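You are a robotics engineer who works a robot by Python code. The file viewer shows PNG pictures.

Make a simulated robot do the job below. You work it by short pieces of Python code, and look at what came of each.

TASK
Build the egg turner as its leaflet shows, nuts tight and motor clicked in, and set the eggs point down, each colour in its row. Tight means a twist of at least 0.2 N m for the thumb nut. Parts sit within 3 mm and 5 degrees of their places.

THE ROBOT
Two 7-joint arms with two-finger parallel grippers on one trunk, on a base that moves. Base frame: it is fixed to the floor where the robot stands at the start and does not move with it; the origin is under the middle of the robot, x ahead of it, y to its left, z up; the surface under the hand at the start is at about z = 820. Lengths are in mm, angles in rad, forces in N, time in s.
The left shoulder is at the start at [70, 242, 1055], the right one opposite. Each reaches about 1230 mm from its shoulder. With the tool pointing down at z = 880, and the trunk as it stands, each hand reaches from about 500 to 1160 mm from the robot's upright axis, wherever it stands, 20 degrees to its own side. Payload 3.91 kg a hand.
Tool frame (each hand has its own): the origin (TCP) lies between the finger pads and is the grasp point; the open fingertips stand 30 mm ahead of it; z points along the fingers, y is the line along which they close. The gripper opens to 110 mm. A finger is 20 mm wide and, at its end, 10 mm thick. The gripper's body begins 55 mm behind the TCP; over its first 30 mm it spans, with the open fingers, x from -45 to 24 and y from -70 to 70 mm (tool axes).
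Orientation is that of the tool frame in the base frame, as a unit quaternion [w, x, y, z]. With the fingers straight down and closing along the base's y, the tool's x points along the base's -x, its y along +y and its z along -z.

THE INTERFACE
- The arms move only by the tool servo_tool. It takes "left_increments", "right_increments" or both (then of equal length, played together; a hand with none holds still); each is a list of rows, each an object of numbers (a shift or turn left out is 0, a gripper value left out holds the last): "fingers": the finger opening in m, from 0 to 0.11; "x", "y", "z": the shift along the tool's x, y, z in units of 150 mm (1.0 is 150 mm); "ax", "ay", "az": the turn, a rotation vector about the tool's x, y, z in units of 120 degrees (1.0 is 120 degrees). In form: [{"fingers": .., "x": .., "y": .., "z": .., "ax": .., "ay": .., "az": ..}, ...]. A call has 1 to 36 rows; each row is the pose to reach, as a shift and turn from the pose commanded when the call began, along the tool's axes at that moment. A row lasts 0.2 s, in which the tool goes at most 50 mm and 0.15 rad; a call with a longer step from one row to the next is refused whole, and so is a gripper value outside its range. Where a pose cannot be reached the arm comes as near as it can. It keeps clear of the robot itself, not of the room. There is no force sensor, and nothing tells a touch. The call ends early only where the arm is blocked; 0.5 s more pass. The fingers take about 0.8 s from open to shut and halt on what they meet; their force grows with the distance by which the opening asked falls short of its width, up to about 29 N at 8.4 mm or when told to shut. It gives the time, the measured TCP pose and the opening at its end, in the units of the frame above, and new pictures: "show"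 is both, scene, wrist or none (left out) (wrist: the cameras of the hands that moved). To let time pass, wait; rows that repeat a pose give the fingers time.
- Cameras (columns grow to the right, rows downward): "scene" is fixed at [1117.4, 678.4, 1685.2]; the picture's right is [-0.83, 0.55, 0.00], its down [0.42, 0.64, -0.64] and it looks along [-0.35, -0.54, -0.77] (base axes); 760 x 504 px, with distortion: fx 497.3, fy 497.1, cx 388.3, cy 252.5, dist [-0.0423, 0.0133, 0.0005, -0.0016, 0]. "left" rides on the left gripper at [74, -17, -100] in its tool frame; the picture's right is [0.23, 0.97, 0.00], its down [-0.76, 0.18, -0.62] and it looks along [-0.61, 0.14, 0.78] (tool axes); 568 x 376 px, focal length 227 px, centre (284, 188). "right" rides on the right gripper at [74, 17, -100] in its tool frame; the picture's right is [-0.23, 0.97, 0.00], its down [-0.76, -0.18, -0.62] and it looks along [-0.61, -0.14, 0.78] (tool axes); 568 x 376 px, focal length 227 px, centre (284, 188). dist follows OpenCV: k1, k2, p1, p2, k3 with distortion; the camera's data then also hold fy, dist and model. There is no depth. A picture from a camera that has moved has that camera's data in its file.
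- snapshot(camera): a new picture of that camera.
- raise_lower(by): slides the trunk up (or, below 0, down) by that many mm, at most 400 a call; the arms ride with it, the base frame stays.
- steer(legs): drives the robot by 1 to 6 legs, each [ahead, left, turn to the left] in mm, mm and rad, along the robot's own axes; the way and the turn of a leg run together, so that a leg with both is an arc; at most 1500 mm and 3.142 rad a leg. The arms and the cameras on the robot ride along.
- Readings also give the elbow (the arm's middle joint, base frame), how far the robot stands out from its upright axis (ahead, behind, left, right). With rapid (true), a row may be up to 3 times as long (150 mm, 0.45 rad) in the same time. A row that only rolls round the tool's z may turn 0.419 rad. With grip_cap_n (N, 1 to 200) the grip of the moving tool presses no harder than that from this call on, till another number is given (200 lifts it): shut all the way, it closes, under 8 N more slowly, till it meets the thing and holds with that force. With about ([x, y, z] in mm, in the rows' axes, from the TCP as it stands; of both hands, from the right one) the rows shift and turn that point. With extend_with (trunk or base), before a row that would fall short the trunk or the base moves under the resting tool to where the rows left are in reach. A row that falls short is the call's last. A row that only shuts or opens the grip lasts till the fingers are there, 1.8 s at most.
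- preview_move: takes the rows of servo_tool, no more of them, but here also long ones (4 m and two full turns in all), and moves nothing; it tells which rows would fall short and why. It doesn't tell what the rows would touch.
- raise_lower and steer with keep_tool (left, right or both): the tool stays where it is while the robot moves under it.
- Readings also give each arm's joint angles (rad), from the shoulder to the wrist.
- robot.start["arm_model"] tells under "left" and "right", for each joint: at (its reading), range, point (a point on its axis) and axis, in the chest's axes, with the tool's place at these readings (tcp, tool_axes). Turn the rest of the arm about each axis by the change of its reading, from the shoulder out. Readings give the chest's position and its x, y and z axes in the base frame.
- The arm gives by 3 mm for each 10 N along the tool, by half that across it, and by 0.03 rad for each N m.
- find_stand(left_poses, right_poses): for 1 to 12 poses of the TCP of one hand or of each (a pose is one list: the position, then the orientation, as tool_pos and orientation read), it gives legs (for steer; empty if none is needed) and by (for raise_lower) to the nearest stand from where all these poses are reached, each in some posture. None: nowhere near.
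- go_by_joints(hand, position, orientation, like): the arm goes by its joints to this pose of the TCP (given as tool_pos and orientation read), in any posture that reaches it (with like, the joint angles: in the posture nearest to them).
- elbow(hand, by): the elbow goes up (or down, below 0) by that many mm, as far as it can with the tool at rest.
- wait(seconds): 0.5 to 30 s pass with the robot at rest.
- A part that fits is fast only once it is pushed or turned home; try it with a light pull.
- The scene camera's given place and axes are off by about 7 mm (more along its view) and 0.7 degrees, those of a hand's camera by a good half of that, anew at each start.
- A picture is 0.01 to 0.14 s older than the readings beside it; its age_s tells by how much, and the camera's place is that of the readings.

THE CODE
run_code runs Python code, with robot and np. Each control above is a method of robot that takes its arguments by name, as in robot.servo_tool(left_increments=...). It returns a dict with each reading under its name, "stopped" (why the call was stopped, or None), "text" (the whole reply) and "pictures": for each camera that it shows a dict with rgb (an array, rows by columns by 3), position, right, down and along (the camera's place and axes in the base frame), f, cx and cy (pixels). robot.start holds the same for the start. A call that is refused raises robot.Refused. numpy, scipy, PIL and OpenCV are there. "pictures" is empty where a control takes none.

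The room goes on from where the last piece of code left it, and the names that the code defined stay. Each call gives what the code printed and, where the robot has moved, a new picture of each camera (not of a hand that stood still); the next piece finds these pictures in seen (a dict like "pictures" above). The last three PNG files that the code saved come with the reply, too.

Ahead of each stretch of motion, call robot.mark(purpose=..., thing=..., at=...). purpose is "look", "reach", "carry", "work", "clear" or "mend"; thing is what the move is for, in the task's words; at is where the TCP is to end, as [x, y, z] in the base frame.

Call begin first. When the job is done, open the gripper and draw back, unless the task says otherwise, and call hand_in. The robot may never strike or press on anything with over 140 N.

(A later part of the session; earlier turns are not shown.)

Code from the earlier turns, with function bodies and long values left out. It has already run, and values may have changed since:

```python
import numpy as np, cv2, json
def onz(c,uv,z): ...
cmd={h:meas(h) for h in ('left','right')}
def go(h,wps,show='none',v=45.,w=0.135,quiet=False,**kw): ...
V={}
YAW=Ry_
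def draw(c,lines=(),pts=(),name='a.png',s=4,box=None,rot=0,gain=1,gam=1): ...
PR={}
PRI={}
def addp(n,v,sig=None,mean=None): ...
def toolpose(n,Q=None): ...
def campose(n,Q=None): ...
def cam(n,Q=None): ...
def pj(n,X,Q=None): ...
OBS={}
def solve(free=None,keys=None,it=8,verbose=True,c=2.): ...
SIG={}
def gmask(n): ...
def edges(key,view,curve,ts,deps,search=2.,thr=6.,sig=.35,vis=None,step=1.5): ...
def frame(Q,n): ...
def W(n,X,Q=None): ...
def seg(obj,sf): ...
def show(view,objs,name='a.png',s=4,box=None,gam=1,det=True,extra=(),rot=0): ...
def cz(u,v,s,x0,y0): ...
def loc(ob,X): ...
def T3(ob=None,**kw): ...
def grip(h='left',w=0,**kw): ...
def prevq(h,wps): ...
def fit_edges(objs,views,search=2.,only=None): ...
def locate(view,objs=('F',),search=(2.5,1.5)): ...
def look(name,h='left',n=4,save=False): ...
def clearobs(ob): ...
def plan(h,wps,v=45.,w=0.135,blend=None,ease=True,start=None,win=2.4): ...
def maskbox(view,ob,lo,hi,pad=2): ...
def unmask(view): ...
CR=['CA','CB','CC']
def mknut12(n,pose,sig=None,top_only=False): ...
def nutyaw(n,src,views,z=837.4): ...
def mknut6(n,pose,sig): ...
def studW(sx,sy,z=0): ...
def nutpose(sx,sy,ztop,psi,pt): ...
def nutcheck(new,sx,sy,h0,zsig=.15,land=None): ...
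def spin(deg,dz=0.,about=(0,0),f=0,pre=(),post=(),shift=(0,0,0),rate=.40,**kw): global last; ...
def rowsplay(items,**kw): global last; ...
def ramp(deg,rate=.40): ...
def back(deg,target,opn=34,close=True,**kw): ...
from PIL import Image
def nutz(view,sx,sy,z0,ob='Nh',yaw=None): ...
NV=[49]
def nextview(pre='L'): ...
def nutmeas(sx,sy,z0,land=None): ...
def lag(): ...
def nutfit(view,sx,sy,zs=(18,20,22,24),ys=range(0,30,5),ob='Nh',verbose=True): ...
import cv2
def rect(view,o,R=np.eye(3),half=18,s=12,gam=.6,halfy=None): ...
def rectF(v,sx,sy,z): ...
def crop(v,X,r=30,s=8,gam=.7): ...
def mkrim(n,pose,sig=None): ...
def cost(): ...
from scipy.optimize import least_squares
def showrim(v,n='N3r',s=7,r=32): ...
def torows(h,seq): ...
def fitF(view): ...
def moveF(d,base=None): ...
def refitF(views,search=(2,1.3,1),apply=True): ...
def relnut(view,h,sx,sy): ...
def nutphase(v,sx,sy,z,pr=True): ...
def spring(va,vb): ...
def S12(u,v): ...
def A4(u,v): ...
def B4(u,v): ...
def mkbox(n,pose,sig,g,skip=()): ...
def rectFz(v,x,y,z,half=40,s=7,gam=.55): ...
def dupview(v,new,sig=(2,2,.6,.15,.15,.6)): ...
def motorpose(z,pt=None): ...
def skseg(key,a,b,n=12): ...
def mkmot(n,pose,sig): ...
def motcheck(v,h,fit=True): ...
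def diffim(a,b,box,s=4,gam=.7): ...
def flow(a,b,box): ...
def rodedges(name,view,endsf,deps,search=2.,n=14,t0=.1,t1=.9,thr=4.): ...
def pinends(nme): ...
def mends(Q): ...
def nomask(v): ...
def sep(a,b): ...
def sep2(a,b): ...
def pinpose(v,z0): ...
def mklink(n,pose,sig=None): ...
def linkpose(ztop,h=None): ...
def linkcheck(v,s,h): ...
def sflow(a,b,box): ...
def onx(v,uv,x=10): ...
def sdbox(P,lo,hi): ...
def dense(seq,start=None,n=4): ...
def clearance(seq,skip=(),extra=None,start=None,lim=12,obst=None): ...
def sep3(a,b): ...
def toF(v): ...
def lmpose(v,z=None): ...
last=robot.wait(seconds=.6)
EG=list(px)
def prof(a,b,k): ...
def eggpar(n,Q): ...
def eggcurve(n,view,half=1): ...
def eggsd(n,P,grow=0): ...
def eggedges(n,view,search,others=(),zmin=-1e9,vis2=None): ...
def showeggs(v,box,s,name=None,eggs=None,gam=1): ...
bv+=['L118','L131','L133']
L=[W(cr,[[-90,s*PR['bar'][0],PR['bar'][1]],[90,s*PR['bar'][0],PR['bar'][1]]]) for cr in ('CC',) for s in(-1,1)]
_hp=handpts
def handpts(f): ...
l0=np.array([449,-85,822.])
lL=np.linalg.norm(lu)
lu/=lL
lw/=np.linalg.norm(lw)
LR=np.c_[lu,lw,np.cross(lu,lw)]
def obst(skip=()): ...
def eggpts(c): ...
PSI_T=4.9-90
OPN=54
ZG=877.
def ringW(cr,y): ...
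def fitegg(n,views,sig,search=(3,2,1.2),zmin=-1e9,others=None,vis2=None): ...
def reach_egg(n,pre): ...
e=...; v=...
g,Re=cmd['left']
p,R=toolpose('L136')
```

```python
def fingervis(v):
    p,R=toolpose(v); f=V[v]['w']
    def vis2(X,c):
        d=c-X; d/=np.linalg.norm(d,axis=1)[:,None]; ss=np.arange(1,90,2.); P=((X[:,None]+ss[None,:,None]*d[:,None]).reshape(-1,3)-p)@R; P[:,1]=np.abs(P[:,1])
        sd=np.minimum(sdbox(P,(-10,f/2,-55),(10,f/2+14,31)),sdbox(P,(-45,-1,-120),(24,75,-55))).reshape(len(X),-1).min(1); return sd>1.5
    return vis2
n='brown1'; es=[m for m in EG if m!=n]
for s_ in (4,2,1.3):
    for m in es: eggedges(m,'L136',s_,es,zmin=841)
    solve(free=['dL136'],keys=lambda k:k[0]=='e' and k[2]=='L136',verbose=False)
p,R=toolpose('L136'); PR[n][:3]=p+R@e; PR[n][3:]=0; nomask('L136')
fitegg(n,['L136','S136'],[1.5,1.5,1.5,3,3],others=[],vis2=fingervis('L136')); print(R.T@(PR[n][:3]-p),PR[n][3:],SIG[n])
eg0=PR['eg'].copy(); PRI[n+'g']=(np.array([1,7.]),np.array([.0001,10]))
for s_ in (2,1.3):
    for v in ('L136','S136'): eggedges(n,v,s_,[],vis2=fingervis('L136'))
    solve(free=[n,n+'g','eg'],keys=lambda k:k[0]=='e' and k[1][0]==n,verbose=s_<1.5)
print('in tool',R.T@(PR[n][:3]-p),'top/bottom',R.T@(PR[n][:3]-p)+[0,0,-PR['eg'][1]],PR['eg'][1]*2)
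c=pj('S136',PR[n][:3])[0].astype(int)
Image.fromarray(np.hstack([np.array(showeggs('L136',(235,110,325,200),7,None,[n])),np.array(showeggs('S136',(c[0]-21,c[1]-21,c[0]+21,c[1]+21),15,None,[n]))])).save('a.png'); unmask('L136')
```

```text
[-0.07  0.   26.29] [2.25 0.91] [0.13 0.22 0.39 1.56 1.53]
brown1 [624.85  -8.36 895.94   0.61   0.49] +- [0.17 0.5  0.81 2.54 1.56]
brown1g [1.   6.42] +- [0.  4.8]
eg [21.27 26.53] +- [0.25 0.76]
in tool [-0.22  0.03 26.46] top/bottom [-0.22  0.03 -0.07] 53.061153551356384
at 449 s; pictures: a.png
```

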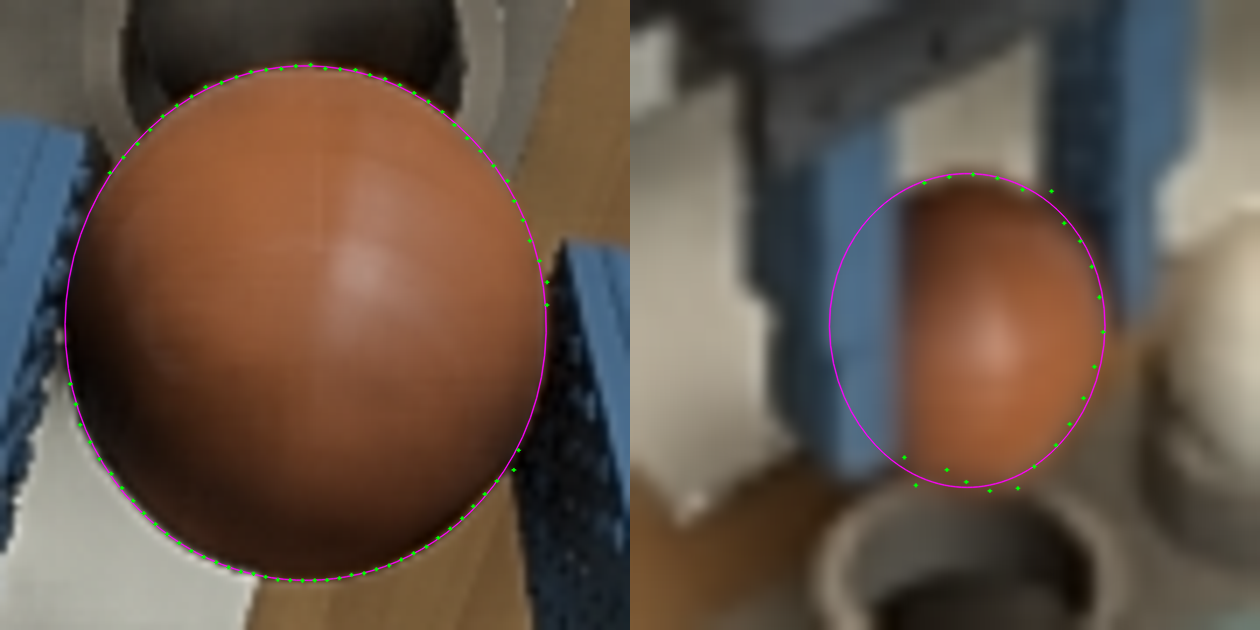

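```python
PR['eg'][:]=eg0; PR['brown1g'][:]=[1,7.3]
def eggmask(v,names,pad=2):
    m=gmask(v); V[v].setdefault('mask0',m.copy()); mm=np.zeros_like(m)
    for n in names:
        X=eggcurve(n,v)(PR,np.linspace(0,2*np.pi,40))
        if ((X-campose(v)[0])@campose(v)[1][:,2]).min()>15: cv2.fillConvexPoly(mm,cv2.convexHull(np.round(np.clip(pj(v,X),-2000,2000)).astype(np.int32)),1)
    V[v]['mask']=m*(1-cv2.dilate(mm,np.ones((2*pad+1,2*pad+1),np.uint8)))
def eggcheck(n,cr,y,e,held=True):
    v=nextview(); look(v); p,R=toolpose(v)
    if held: PR[n][:3]=p+R@e
    PRI['d'+v]=(np.zeros(6),np.array([.7,.7,.5,.12,.12,.12]))
    eggmask(v,EG,3)
    for s_ in (3.5,2,1.2): fit_edges(CR+['F'],[v],s_); solve(free=['d'+v],keys=lambda k:k[0]=='e' and k[2]==v and k[1][0] in CR+['F'],verbose=False)
    unmask(v); p,R=toolpose(v)
    if held: PR[n][:3]=p+R@e
    PR[n][3:]=0; nomask(v); fitegg(n,[v],[1.2,1.2,.5,1,1],others=[],vis2=fingervis(v),zmin=-1e9 if held else 856); unmask(v)
    e2=R.T@(PR[n][:3]-p); d=RF_().T@(PR[n][:3]-ringW(cr,y)); print(v,'fix',PR['d'+v],'egg in tool',e2,'egg centre rel. ring',d); return v,e2,d
def RF_(): return frame(PR,'F')[1]
def carry_egg(n,cr,y,e,via,zh=900.):
    Rp=YAW(PR['F'][3]-90); ph=ringW(cr,y)-Rp@(e*[1,1,0]); ph[2]=zh
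    wp=list(via)+[(ph+[-12,0,44],Rp,0,36),(ph+[0,0,34],Rp,0,22),(ph+[0,0,12],Rp,0,14),(ph,Rp,0,8)]
    seq=plan('left',wp); sq=[(a,b,42.4) for a,b,_ in seq]; cl=clearance(sq,extra=eggpts(e),obst=obst([n]),lim=15,start=(*cmd['left'],42.4)); print('clearance',cl); t=prevq('left',wp); print(t)
    assert min(list(cl.values())+[99])>3.5 and 'short' not in t
    robot.mark(purpose='carry',thing=n[:-1]+' egg',at=[float(ph[0]),float(ph[1]),889.])
    go('left',wp); return eggcheck(n,cr,y,e)
e=np.array([0,0,26.2])
v,e,d=carry_egg('brown1','CA',-64,e,[([680,-8,942],YAW(PSI_T),0,30)])
show(v,CR,'a.png',2.6,(20,0,540,260),gam=.7,extra=[eggcurve('brown1',v)(PR,np.linspace(0,6.3,60))])
```

```text
clearance {'wallR': 14.7, 'hang70-1': 6.3, 'leaflet': 10.4}
every row is in reach
left pos [910.9 -21.3 899.6] err [ 0.17 -0.69 -0.4 ] rot err deg [ 0.24 -0.08  0.05] w 42.3 q [ 1.6   0.32 -1.51  1.3   1.57 -1.64 -0.57] t 452.6
L137 fix [ 0.59 -0.29  0.15 -0.03  0.01 -0.18] egg in tool [ 0.13 -0.09 25.74] egg centre rel. ring [ 0.38 -1.18 20.93]
at 453 s; pictures: scene, left, a.png
```

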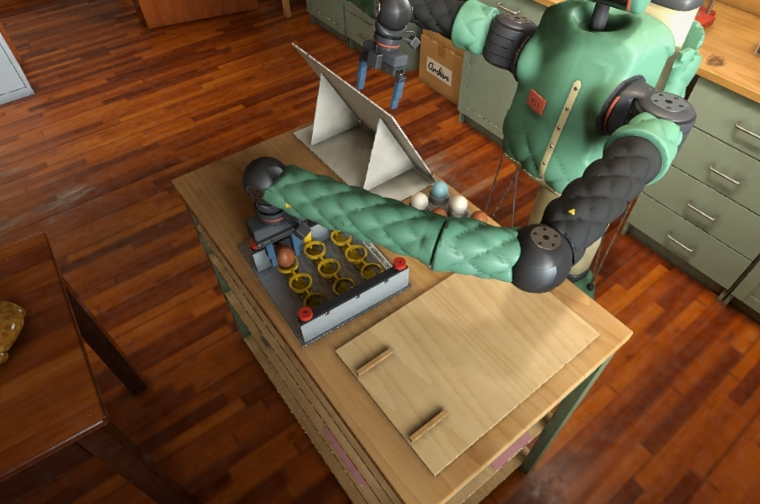

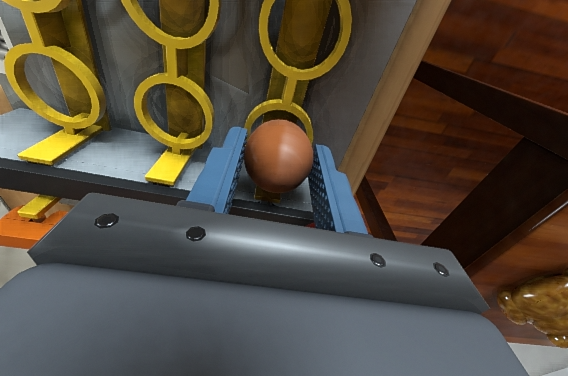

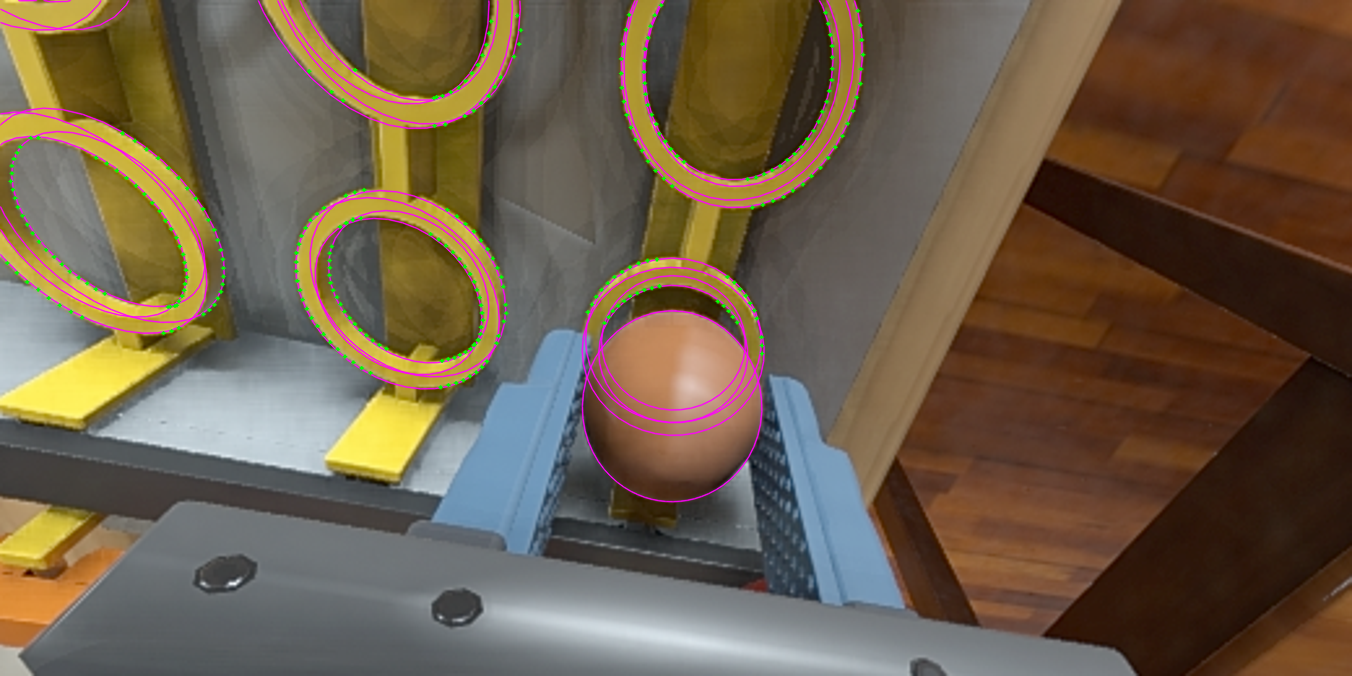

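```python
def lower_egg(n,cr,y,e,d,zc=10.0):
    p,R=cmd['left']; c=-RF_()@np.r_[d[:2],0]*.9
    go('left',[(p+c+[0,0,-4],R,0,4),(p+c+[0,0,zc-d[2]],R,0,4)]); return eggcheck(n,cr,y,e)
v,e2,d=lower_egg('brown1','CA',-64,e,d)
show(v,CR,'a.png',7,(210,80,350,200),gam=.7,det=False,extra=[eggcurve('brown1',v)(PR,np.linspace(0,6.3,60))])
```

```text
left pos [910.6 -20.1 889.5] err [ 0.22 -0.55  0.43] rot err deg [ 0.24 -0.08  0.05] w 42.3 q [ 1.59  0.32 -1.51  1.31  1.56 -1.63 -0.57] t 453.8
L138 fix [ 0.03 -0.42 -0.37 -0.01 -0.1  -0.09] egg in tool [ 0.13 -0.12 25.61] egg centre rel. ring [-0.38 -0.35 10.42]
at 454 s; pictures: scene, left, a.png
```

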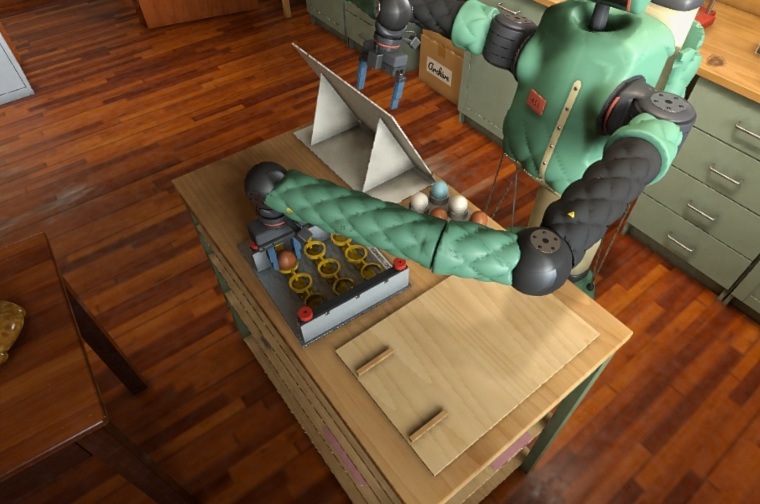

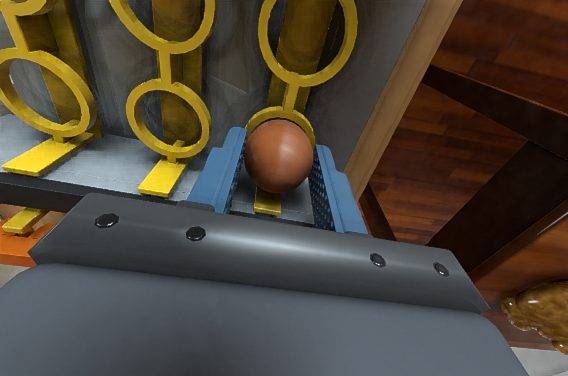

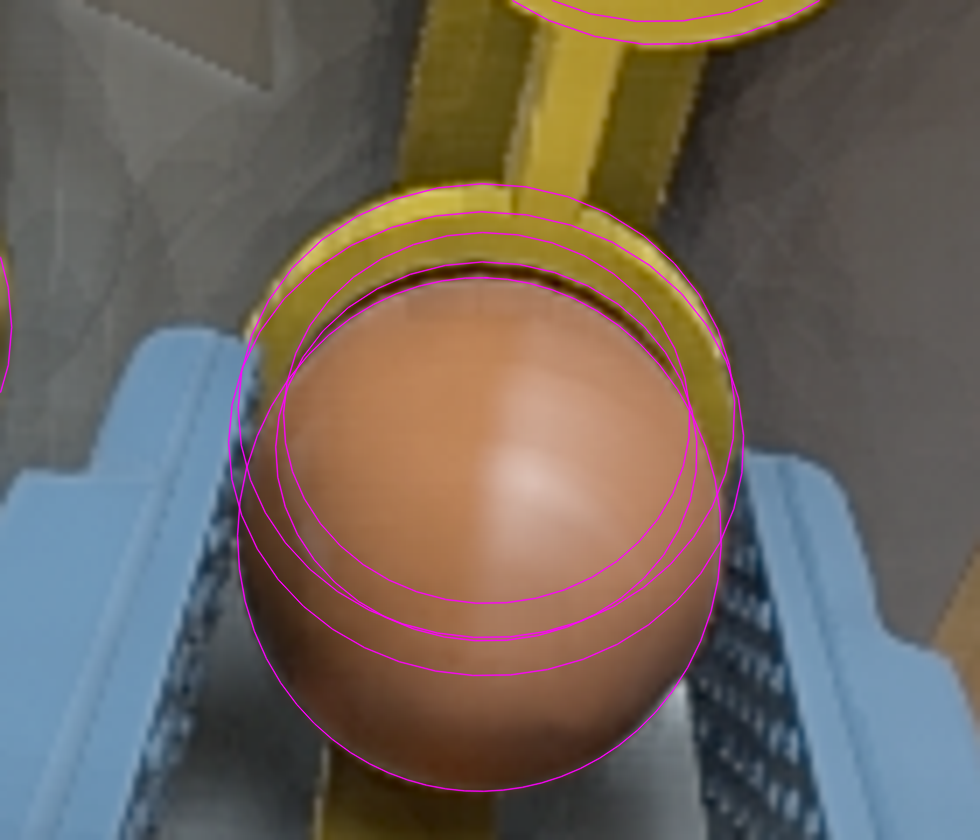

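```python
def release_egg(n,cr,y,e):
    p,R=cmd['left']; robot.mark(purpose='clear',thing=n[:-1]+' egg',at=[float(v) for v in p+[0,0,45]])
    rowsplay([((0,0,0),0,OPN)]); return eggcheck(n,cr,y,e,held=False)
v,e3,d=release_egg('brown1','CA',-64,e)
fitegg('brown1',[v],[1.5,1.5,3,1,1],others=[],zmin=856); print(RF_().T@(PR['brown1'][:3]-ringW('CA',-64)),SIG['brown1'])
show(v,CR,'a.png',7,(210,80,350,200),gam=.7,det=False,extra=[eggcurve('brown1',v)(PR,np.linspace(0,6.3,60))])
```

```text
left pos [910.7 -19.6 889.1] err [ 0.32 -0.05  0.03] rot err deg [ 0.33 -0.16  0.05] w 54.5 q [ 1.59  0.32 -1.51  1.31  1.56 -1.64 -0.57] t 454.5
L139 fix [-0.17 -0.71 -0.33  0.04 -0.06 -0.06] egg in tool [-0.49 -0.71 25.8 ] egg centre rel. ring [-0.79 -0.25  9.97]
[-0.75 -0.41  9.74] [0.11 0.26 0.36 0.97 0.92]
at 455 s; pictures: scene, left, a.png
```

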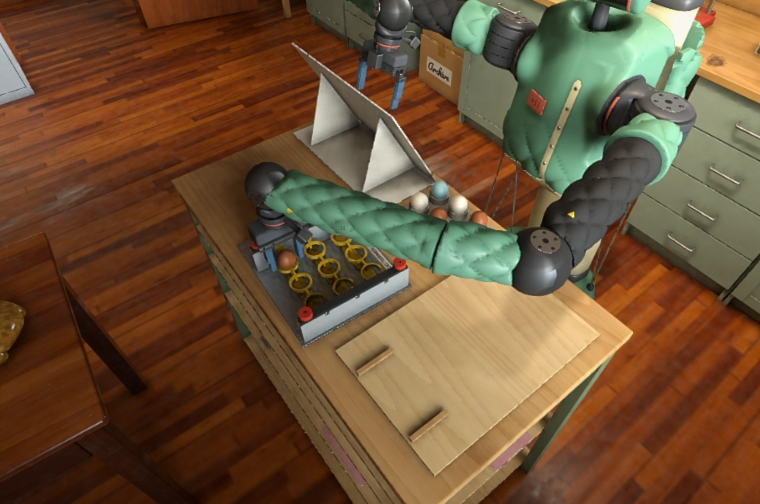

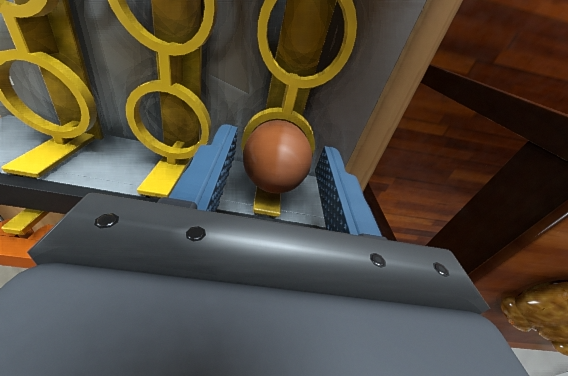

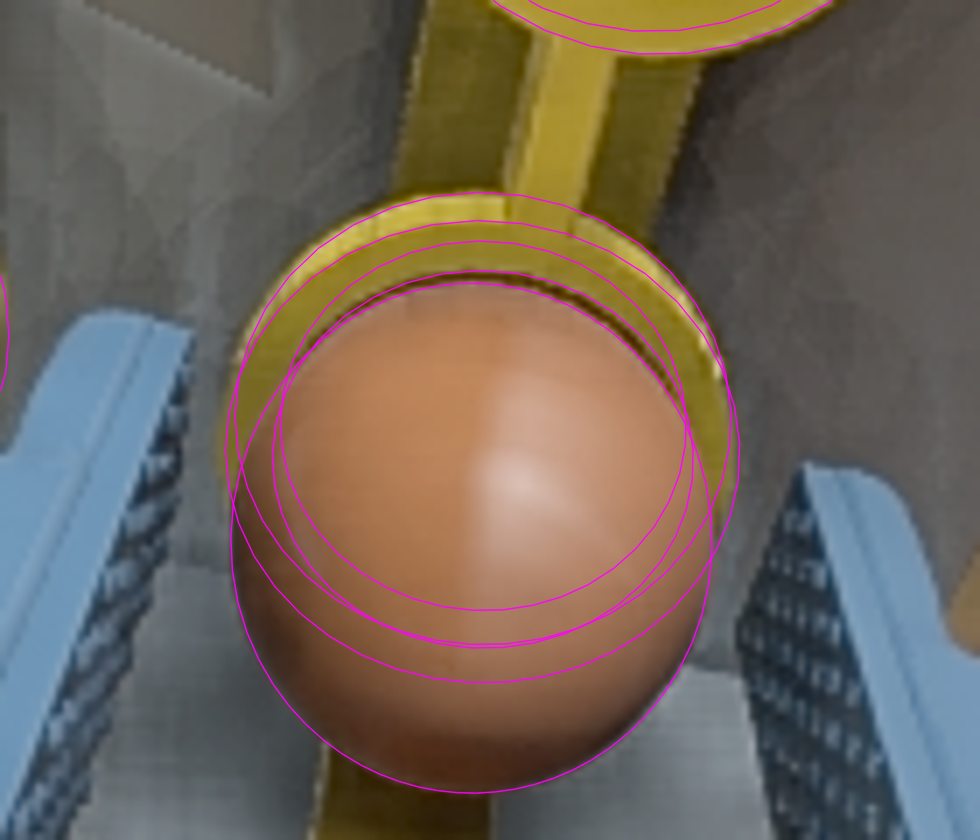

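```python
def from_ring(n):
    p,R=cmd['left']; g=np.r_[PR[n][:2],ZG]
    return [(p+[0,0,14],R,OPN,14),(p+[0,0,46],R,OPN,24),(np.r_[p[:2]+(g[:2]-p[:2])*.12,944],R,OPN),(np.r_[715,max(g[1],p[1]+(g[1]-p[1])*.6),944],YAW(PSI_T),OPN)]
v,e=reach_egg('brown2',from_ring('brown2'))
```

```text
clearance {'brown1': 5.3, 'blue2': 9.2, 'brown2': 5.7, 'white2': 9.4}
every row is in reach
left pos [550.3  53.2 876.7] err [ 1.13 -0.35 -0.3 ] rot err deg [0.08 0.08 0.04] w 54.5 q [ 1.57  0.68 -1.5   2.27  1.61 -1.62  0.1 ] t 458.3
L140 fix [ 0.53  0.4   0.04 -0.1  -0.01 -0.05] egg in tool [-0.47 -1.09 25.1 ]
at 458 s; pictures: scene, left
```

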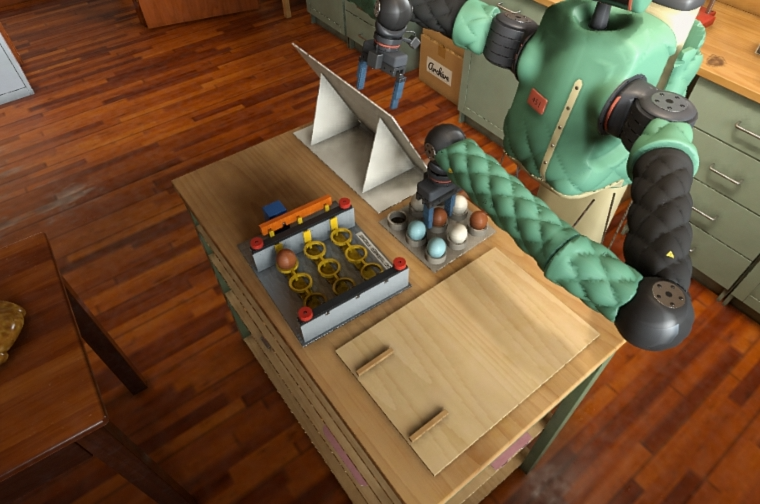

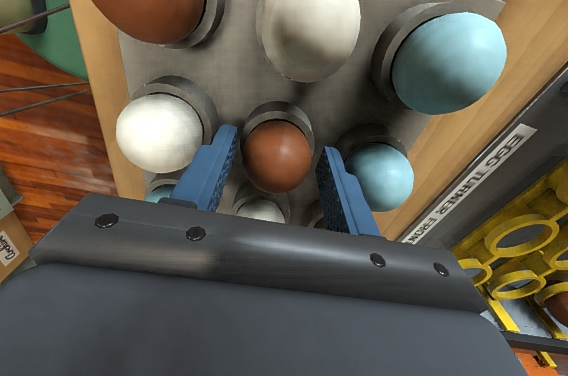

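```python
def close_egg(n,e):
    p,R=cmd['left']; sh=R@np.array([0,.6*e[1],0]) if abs(e[1])>.7 else np.zeros(3)
    if abs(e[1])>.7: rowsplay([(sh,0,OPN-5),(sh,0,0)],grip_cap_n=8)
    else: grip('left',0,grip_cap_n=8)
    v=nextview(); look(v); p,R=toolpose(v); w=last['left_gripper_width']; assert 40<w<44.5
    PR[n][:3]=p+R@(e*[1,0,1]); nomask(v); fitegg(n,[v],[1.2,1.2,.4,1,1],others=[],vis2=fingervis(v),zmin=842); unmask(v)
    e2=R.T@(PR[n][:3]-p); print(v,'egg in tool',e2); return e2
def up_from_tray(zt=950):
    p,R=cmd['left']; return [(p+[0,0,10],R,0,8),(p+[0,0,40],R,0,20),(np.r_[p[:2],zt-3],R,0,28),(np.r_[p[0]+30,p[1]+2.5,zt],R,0,34)]
e=close_egg('brown2',e)
v,e2,d=carry_egg('brown2','CA',0,e,up_from_tray()+[([720,48,950],YAW(PSI_T),0,42)])
if np.abs(e2-e).max()<1.5 and np.hypot(*d[:2])<3.2:
    v,e2,d=lower_egg('brown2','CA',0,e,d,9.8)
    if d[2]<11.6: v,e3,d=release_egg('brown2','CA',0,e)
```

```text
left pos [549.8  53.6 877.2] err [1.28 0.11 0.2 ] rot err deg [0.24 0.09 0.04] w 42.3 q [ 1.57  0.68 -1.5   2.27  1.61 -1.62  0.1 ] t 459.9
L141 egg in tool [-0.18 -0.15 25.37]
clearance {'white2': 14.5}
every row is in reach
left pos [909.2  44.3 899.8] err [-0.84  0.74 -0.2 ] rot err deg [-0.16  0.16  0.05] w 42.3 q [ 1.59  0.42 -1.5   1.36  1.57 -1.65 -0.61] t 464.3
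L142 fix [ 0.82 -0.13 -0.29  0.32  0.04 -0.02] egg in tool [-0.15 -0.13 25.52] egg centre rel. ring [ 0.57 -0.08 20.48]
left pos [910.4  43.6 888.6] err [ 0.88 -0.03 -0.72] rot err deg [-0.16  0.16  0.05] w 42.3 q [ 1.58  0.42 -1.5   1.36  1.56 -1.64 -0.61] t 465.4
L143 fix [-0.18 -0.35  0.01  0.28  0.04 -0.02] egg in tool [-0.21 -0.14 25.55] egg centre rel. ring [ 0.03 -0.48 10.8 ]
left pos [910.   43.6 888.1] err [ 0.48 -0.03 -1.22] rot err deg [-0.08  0.24  0.05] w 54.2 q [ 1.58  0.42 -1.5   1.36  1.56 -1.64 -0.61] t 466.3
L144 fix [-0.14 -0.35 -0.04  0.29  0.01 -0.03] egg in tool [-0.42 -0.18 25.53] egg centre rel. ring [-0.39 -0.58 10.27]
at 466 s; pictures: scene, left
```

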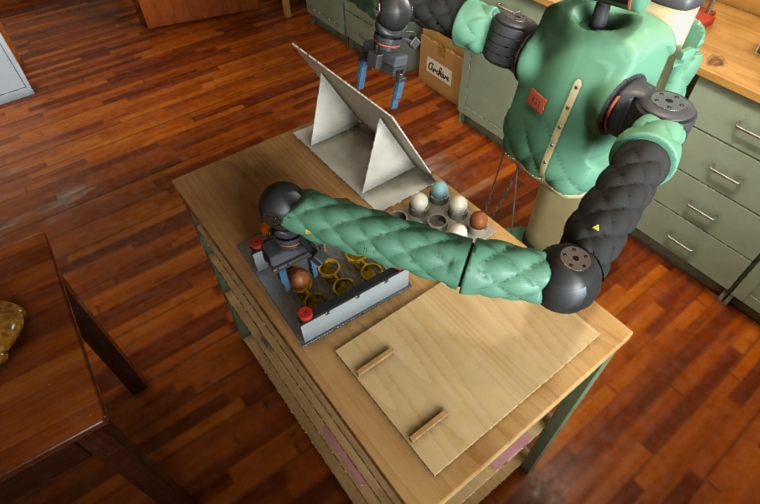

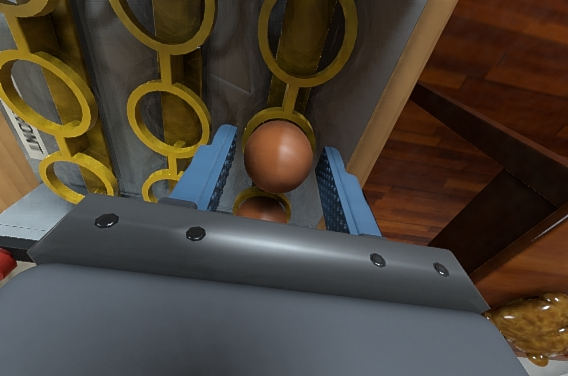

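```python
v,e=reach_egg('brown3',from_ring('brown3'))
```

```text
clearance {'nut-1+1': 11.2, 'brown2': 5.7, 'white3': 9.3, 'brown3': 5.7}
every row is in reach
left pos [474.9 118.  878.3] err [-1.07  2.71  1.3 ] rot err deg [0.16 0.01 0.04] w 54.2 q [ 1.56  0.83 -1.48  2.46  1.62 -1.62  0.15] t 470.4
L145 fix [ 1.4  -1.05 -0.34 -0.01  0.16  0.02] egg in tool [-1.12 -0.34 26.94]
at 470 s; pictures: scene, left
```

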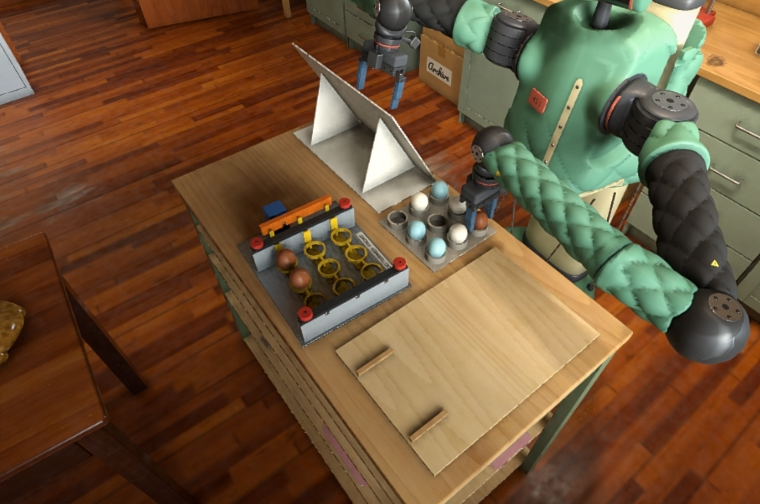

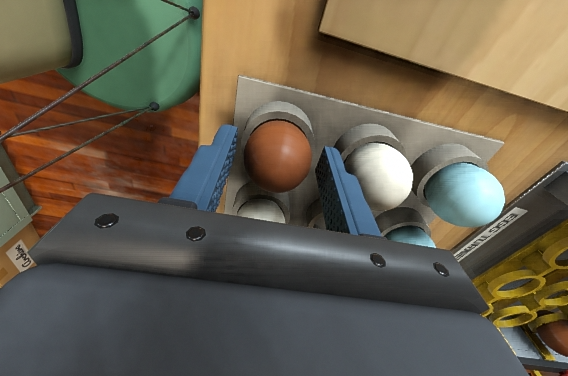

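```python
def place_egg(n,cr,y,e,via):
    v,e2,d=carry_egg(n,cr,y,e,via)
    assert np.abs(e2-e).max()<1.5 and np.hypot(*d[:2])<3.5
    v,e2,d=lower_egg(n,cr,y,e,d,9.8)
    assert d[2]<11.8
    return release_egg(n,cr,y,e)
e=close_egg('brown3',e)
v,e3,d=place_egg('brown3','CA',64,e,up_from_tray(952)+[([720,104,952],YAW(PSI_T),0,42)])
```

```text
left pos [474.8 117.5 878.3] err [-1.17  2.21  1.3 ] rot err deg [0.16 0.01 0.04] w 42.2 q [ 1.56  0.83 -1.48  2.46  1.62 -1.63  0.15] t 472.1
L146 egg in tool [-1.16  0.09 27.32]
clearance {'wallL': 13.5, 'hang70+1': 5.1}
every row is in reach
left pos [907.7 108.9 899.8] err [-1.25  0.36 -0.2 ] rot err deg [0.24 0.08 0.05] w 42.2 q [ 1.6   0.51 -1.5   1.41  1.57 -1.65 -0.66] t 476.8
L147 fix [ 0.2   0.35  1.12  0.31 -0.17 -0.1 ] egg in tool [-1.17 -0.11 26.93] egg centre rel. ring [-0.7   0.   21.03]
left pos [910.3 108.4 889.3] err [ 0.72 -0.14  0.53] rot err deg [0.24 0.08 0.05] w 42.2 q [ 1.58  0.51 -1.5   1.4   1.56 -1.64 -0.66] t 478.2
L148 fix [-0.85  0.2   0.58  0.19 -0.04 -0.  ] egg in tool [-1.06 -0.13 26.84] egg centre rel. ring [ 0.4  -0.79 10.03]
left pos [908.8 108.8 889.3] err [-0.78  0.26  0.53] rot err deg [0.24 0.08 0.05] w 54.0 q [ 1.58  0.51 -1.5   1.41  1.56 -1.64 -0.66] t 479.5
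L149 fix [-0.04 -0.85 -0.35  0.13 -0.09 -0.  ] egg in tool [-0.78  0.1  25.74] egg centre rel. ring [-0.   -0.29 10.47]
at 479 s; pictures: scene, left
```

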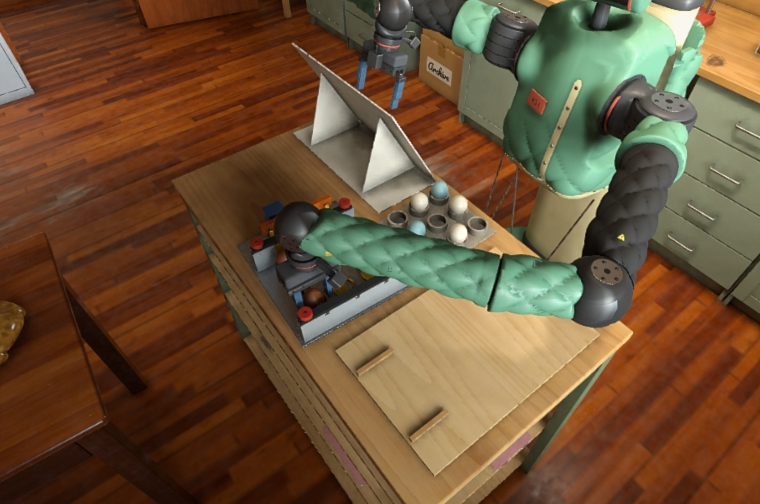

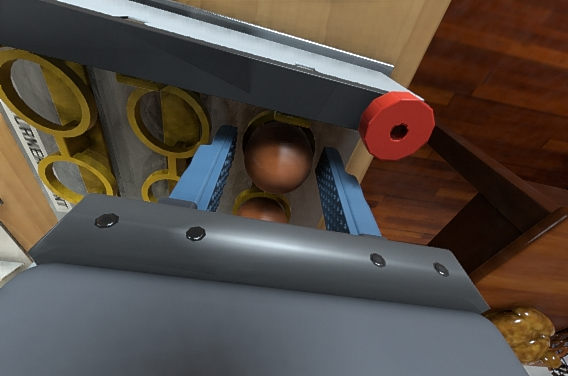

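```python
L=[np.array([l0+lu*t for t in np.linspace(0,150,8)]),np.array([[642,-64,820],[449,-85,820.]])]
A=np.array(draw(cam('L136'),L,[],None,5,(20,90,160,250))); B=np.array(draw(cam('L134'),L,[],None,5,(0,110,140,270)))
Image.fromarray(np.hstack([A,B])).save('a.png')
```

```text
at 479 s; pictures: a.png
```

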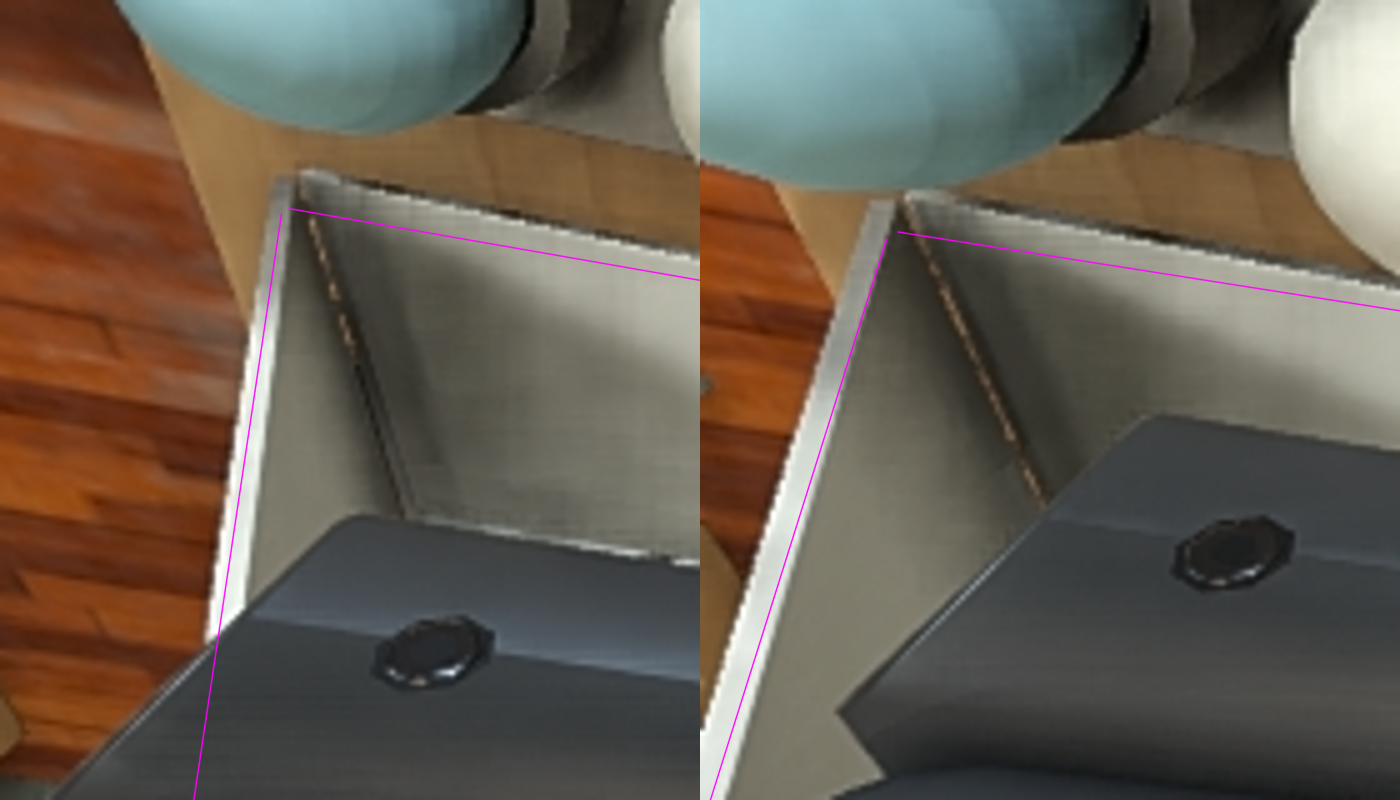

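```python
print('plate far corner',T3(L134=cz(613,660,3.4,100,0),L68=cz(132,51,4,345,90),S56=cz(232,797,6,340,80),S80=cz(82,390,9,370,170)))
print('leaflet foot',T3(L136=cz(286,177,5,20,90),L134=cz(182,201,5,0,110),S56=cz(568,590,6,340,80)))
addp('lf',[452,-76,822,599,-65,1084],[10,10,5,20,20,30])
def lfseg(Q,t): return Q['lf'][:3]+t[:,None]*(Q['lf'][3:]-Q['lf'][:3])
# centre line of the leaflet's white side edge, picked by hand
pts=[('L136',cz(286,177,5,20,90),0),('L134',cz(182,201,5,0,110),0),('S56',cz(568,590,6,340,80),0),('S56',cz(315,215,6,340,80),1)]
lines=[('L136',cz(228,600,5,20,90)),('L136',cz(258,340,5,20,90)),('L134',cz(20,720,5,0,110)),('L134',cz(110,420,5,0,110)),('S56',cz(441,402,6,340,80))]
def res(x):
    a,b=x[:3],x[3:]; out=[]
    for v,uv,t in pts: out+=list(pj(v,a+t*(b-a))[0]-uv)
    for v,uv in lines:
        A,B=pj(v,np.array([a,a+.3*(b-a)])); d=(B-A)/np.linalg.norm(B-A); out.append(np.cross(np.r_[d,0],np.r_[uv-A,0])[2])
    return np.array(out)
s=least_squares(res,[452,-76,822,599,-65,1084]); print(s.x,np.abs(s.fun).max(),np.sqrt(np.diag(np.linalg.inv(s.jac.T@s.jac))))
print('yaw of edge',np.degrees(np.arctan2(s.x[4]-s.x[1],s.x[3]-s.x[0])))
c=cam('S56'); tl=[onz(c,np.array(u),s.x[5]) for u in ((293.5,43.5),)]; print('other top corner',tl,np.degrees(np.arctan2(*(s.x[3:5]-tl[0][:2])[::-1]))-90)
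draw(cam('S56'),[],[],'a.png',6,(280,30,450,220))
```

```text
plate far corner (array([640.91, -64.58, 819.91]), [array([-0.2,  0.4]), array([-0.1,  0.1]), array([0.2, 0.3]), array([-0.2, -0.2])])
leaflet foot (array([466.99, -64.13, 842.99]), [array([-0.1,  1.9]), array([-4.4,  5.3]), array([0.6, 2.1])])
[ 455.64  -73.04  827.83  599.42  -69.23 1083.67] 3.0747137377403533 [ 3.64  3.38  4.13  8.46 10.51  8.66]
yaw of edge 1.5148829139633573
other top corner [array([ 627.05, -476.45, 1083.67])] 3.881399841217103
at 479 s; pictures: a.png
```

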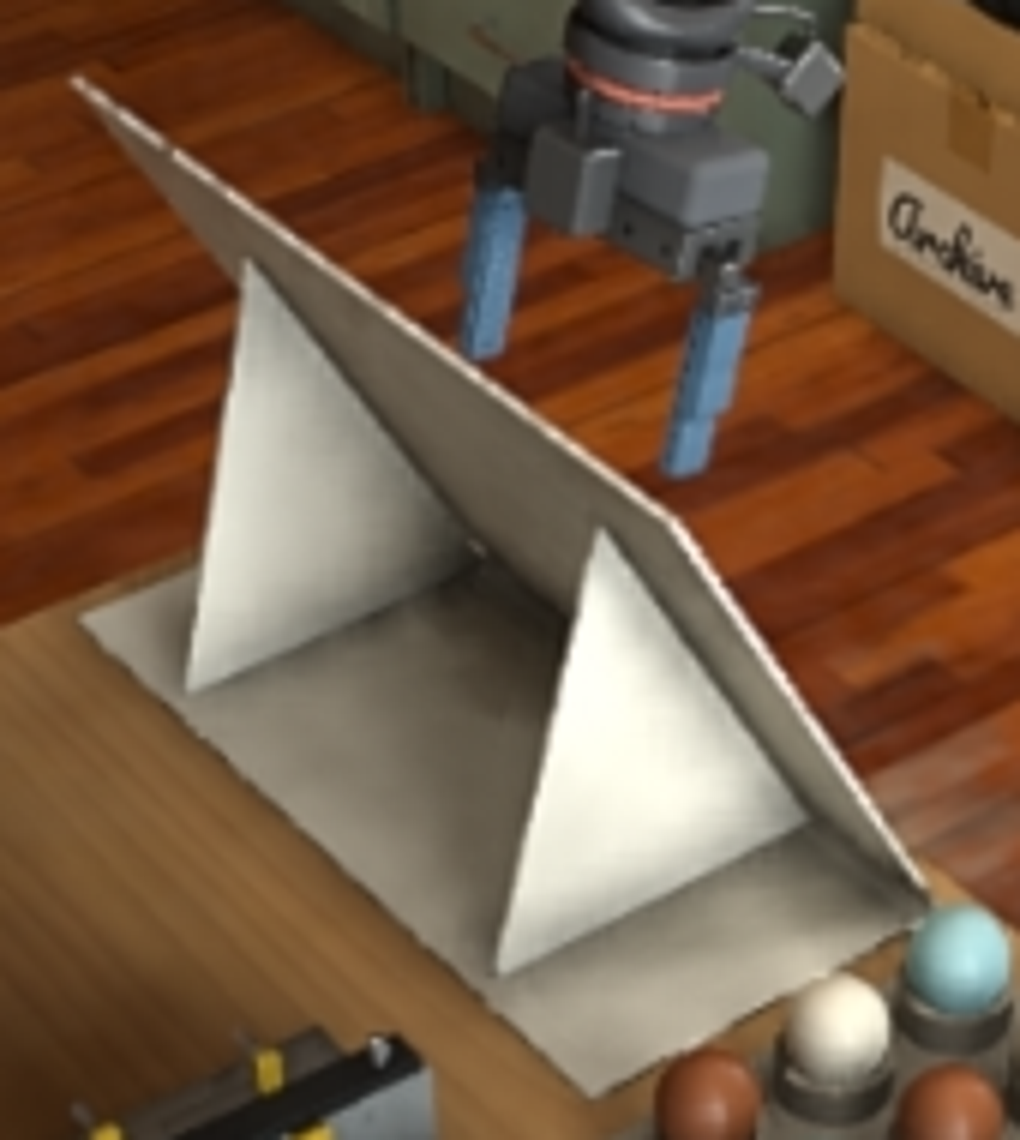

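```python
l0=np.array([452,-76,822.]); lu=np.array([600,-66,1084.])-l0; lL=np.linalg.norm(lu); lu/=lL; lw=np.array([.068,-.998,0]); lw-=lu*(lw@lu); lw/=np.linalg.norm(lw); LR=np.c_[lu,lw,np.cross(lu,lw)]
def reach_egg(n,pre,dy=0.):
    g=np.r_[PR[n][:2],ZG]+[0,dy,0]; Re=YAW(PSI_T)
    wp=list(pre)+[(g+[12,2+4*dy,50],Re,OPN),(g+[0,0,42],Re,OPN,30),(g+[0,0,14],Re,OPN,22),(g,Re,OPN,10)]
    cl=clearance(plan('left',wp),obst=obst(),lim=15); print('clearance',cl); t=prevq('left',wp); print(t)
    assert min(cl.values())>3.5 and 'short' not in t
    robot.mark(purpose='reach',thing=n[:-1]+' egg',at=[float(v) for v in g])
    go('left',wp); v=nextview(); look(v)
    es=[m for m in EG if PR[m][0]<700]
    for s_ in (5,3,1.3):
        for m in es: eggedges(m,v,s_,EG,zmin=841)
        PRI['d'+v]=(np.zeros(6),np.array([.8,.8,.8,.12,.12,.12])); solve(free=['d'+v],keys=lambda k:k[0]=='e' and k[2]==v,verbose=False)
    p,R=toolpose(v); e=R.T@(PR[n][:3]-p); print(v,'fix',PR['d'+v],'egg in tool',e); return v,e
v,e=reach_egg('blue1',from_ring('blue1'),dy=2.)
```

```text
clearance {'leaflet': 11.2, 'white1': 9.4, 'blue1': 5.6, 'brown3': 5.2}
every row is in reach
left pos [488.1 -17.4 876.7] err [ 0.79  0.43 -0.3 ] rot err deg [ 0.16  0.01 -0.28] w 54.0 q [ 1.59  0.52 -1.51  2.32  1.62 -1.61  0.31] t 483.3
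L150 fix [ 0.35  0.84  0.6  -0.03 -0.02  0.  ] egg in tool [-2.32 -0.88 26.71]
at 483 s; pictures: scene, left
```

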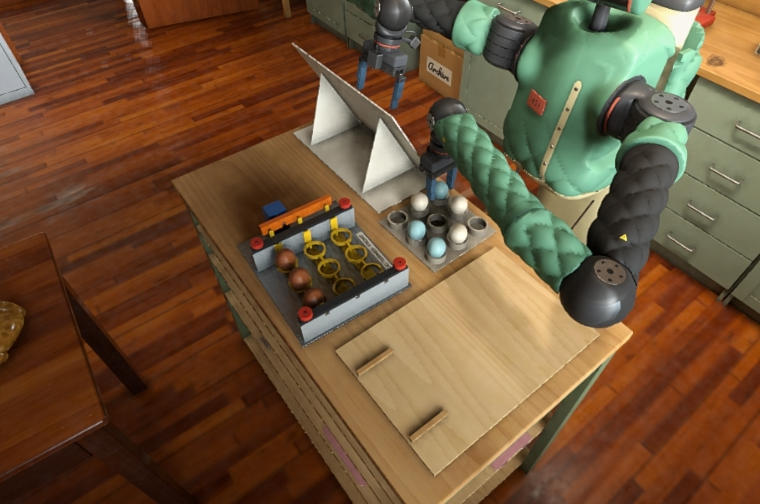

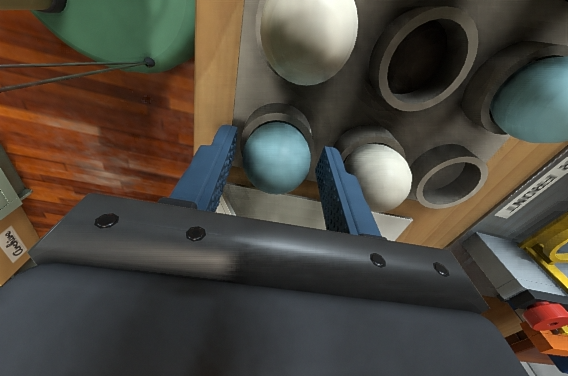

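```python
e=close_egg('blue1',e); p,R=cmd['left']
via=[(p+[0,0,10],R,0,8),(p+[0,1,40],R,0,20),(np.r_[p[0]+2,p[1]+6,949],R,0,28),(np.r_[p[0]+40,p[1]+18,952],R,0,34),([690,8,950],YAW(PSI_T),0,42)]
v,e3,d=place_egg('blue1','CB',-64,e,via)
```

```text
left pos [487.  -18.3 877.1] err [ 0.21 -0.43  0.1 ] rot err deg [ 0.09 -0.24  0.21] w 42.4 q [ 1.59  0.52 -1.51  2.32  1.62 -1.61  0.32] t 484.8
L151 egg in tool [-2.25  0.07 26.48]
clearance {'wallR': 14.2, 'hang0-1': 5.8, 'leaflet': 11.2}
every row is in reach
left pos [840.  -20.5 899.7] err [-0.28 -0.74 -0.3 ] rot err deg [ 0.08 -0.08  0.05] w 42.3 q [ 1.59  0.39 -1.5   1.52  1.58 -1.65 -0.43] t 489.6
L152 fix [-0.31  0.96  0.01  0.09  0.14  0.07] egg in tool [-1.89 -0.11 25.99] egg centre rel. ring [-0.34  0.43 20.72]
left pos [840.1 -20.1 889.1] err [-0.49  0.04  0.02] rot err deg [ 0.08 -0.08  0.05] w 42.3 q [ 1.58  0.4  -1.5   1.52  1.57 -1.64 -0.43] t 490.8
L153 fix [0.46 1.49 0.27 0.12 0.19 0.08] egg in tool [-1.96 -0.1  26.01] egg centre rel. ring [ 0.3   0.81 10.01]
left pos [841.1 -20.  889.6] err [0.51 0.14 0.52] rot err deg [0.16 0.   0.05] w 54.4 q [ 1.58  0.39 -1.5   1.52  1.57 -1.64 -0.43] t 491.6
L154 fix [ 0.09  1.27 -0.15  0.1   0.16  0.07] egg in tool [-1.78 -0.26 25.67] egg centre rel. ring [0.39 0.64 9.87]
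at 492 s; pictures: scene, left
```

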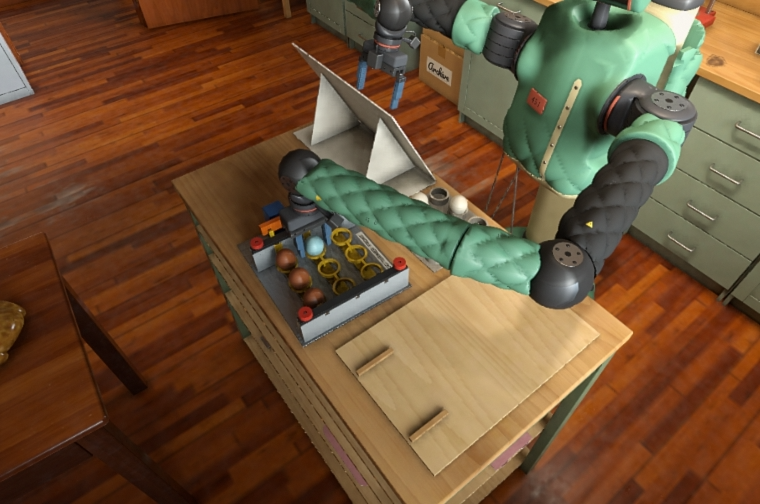

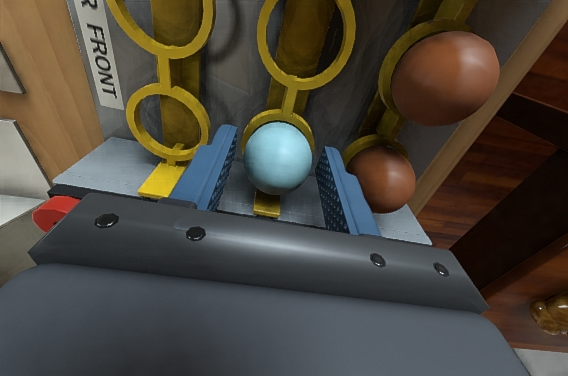

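```python
v,e=reach_egg('blue2',from_ring('blue2'))
assert np.abs(e[:2]).max()<3 and 24<e[2]<27.8
e=close_egg('blue2',e); p,R=cmd['left']
via=[(p+[0,0,10],R,0,8),(p+[0,0,40],R,0,20),(np.r_[p[0]+25,p[1],940],R,0,30),([730,48,944],YAW(PSI_T-2),0,42)]
v,e3,d=place_egg('blue2','CB',0,e,via)
```

```text
clearance {'brown1': 11.1, 'blue1': 5.6, 'blue2': 5.7}
every row is in reach
left pos [616.6  61.4 877.2] err [0.2  2.12 0.2 ] rot err deg [-0.08  0.08  0.04] w 54.4 q [ 1.55  0.68 -1.49  2.13  1.58 -1.63 -0.03] t 494.8
L155 fix [ 0.9  -0.19 -0.28 -0.07  0.05  0.07] egg in tool [-0.78 -0.8  25.48]
left pos [615.9  60.2 878.1] err [-0.02  0.96  1.1 ] rot err deg [0.15 0.33 0.04] w 42.1 q [ 1.55  0.68 -1.49  2.13  1.59 -1.64 -0.03] t 496.6
L156 egg in tool [-0.56 -0.17 25.46]
clearance {}
every row is in reach
left pos [839.   42.2 899.1] err [-0.78 -0.36 -0.9 ] rot err deg [-0.08  0.08 -0.03] w 42.0 q [ 1.58  0.49 -1.49  1.58  1.58 -1.65 -0.48] t 500.0
L157 fix [ 0.45  0.41 -0.35  0.03 -0.02  0.09] egg in tool [ 0.19 -0.15 26.64] egg centre rel. ring [-0.3  -0.45 18.76]
left pos [840.3  41.6 890.7] err [ 0.26 -1.36 -0.34] rot err deg [-0.08  0.08 -0.03] w 42.0 q [ 1.58  0.49 -1.5   1.58  1.57 -1.64 -0.48] t 501.1
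L158 fix [-0.9   1.08  0.36  0.01 -0.05  0.17] egg in tool [ 0.11 -0.11 26.67] egg centre rel. ring [-0.28  0.08 11.06]
left pos [841.2  42.6 890.2] err [ 1.16 -0.36 -0.84] rot err deg [-0.08  0.08 -0.03] w 54.1 q [ 1.58  0.49 -1.5   1.57  1.57 -1.64 -0.48] t 501.9
L159 fix [-1.24  0.57  0.07 -0.08 -0.09  0.09] egg in tool [-0.09  0.31 26.8 ] egg centre rel. ring [ 0.84  0.5  10.31]
at 502 s; pictures: scene, left
```

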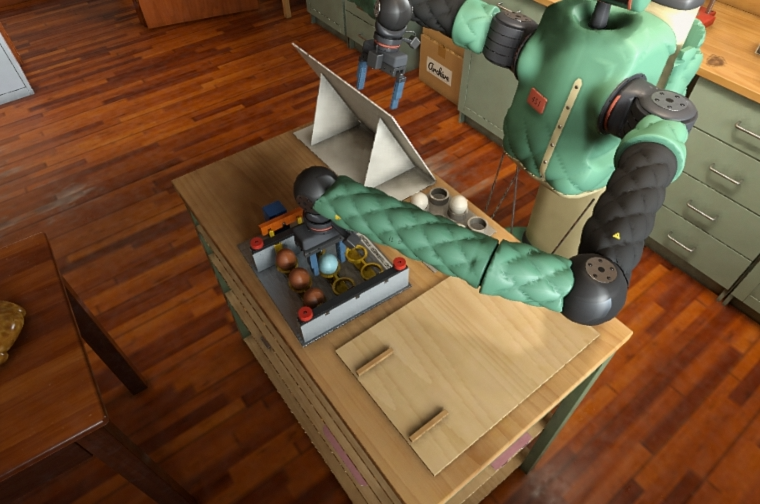

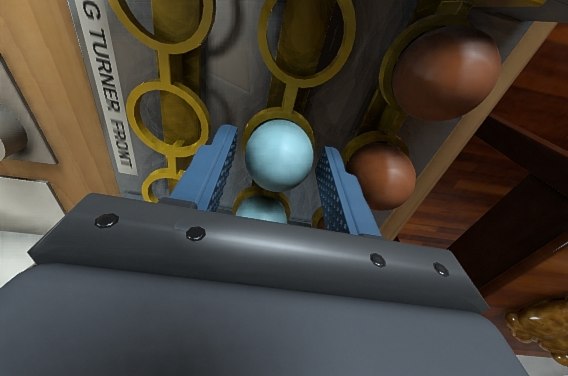

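```python
v,e=reach_egg('blue3',from_ring('blue3'))
assert np.abs(e[:2]).max()<3 and 24<e[2]<27.8
e=close_egg('blue3',e); p,R=cmd['left']
via=[(p+[0,0,10],R,0,8),(p+[0,0,40],R,0,20),(np.r_[p[0]+25,p[1]-5,944],R,0,30),([728,104,950],YAW(PSI_T-2),0,42)]
v,e3,d=place_egg('blue3','CB',64,e,via)
```

```text
clearance {'wallL': 14.9, 'nut-1+1': 2.5, 'blue2': 5.4, 'brown2': 11.2, 'blue3': 5.7, 'white3': 9.6}
every row is in reach
Traceback (most recent call last):
  File "code196", line 1, in <module>
    v,e=reach_egg('blue3',from_ring('blue3'))
        ~~~~~~~~~^^^^^^^^^^^^^^^^^^^^^^^^^^^^
  File "code193", line 6, in reach_egg
    assert min(cl.values())>3.5 and 'short' not in t
           ^^^^^^^^^^^^^^^^^^^^^^^^^^^^^^^^^^^^^^^^^
AssertionError
at 502 s; pictures: scene
```

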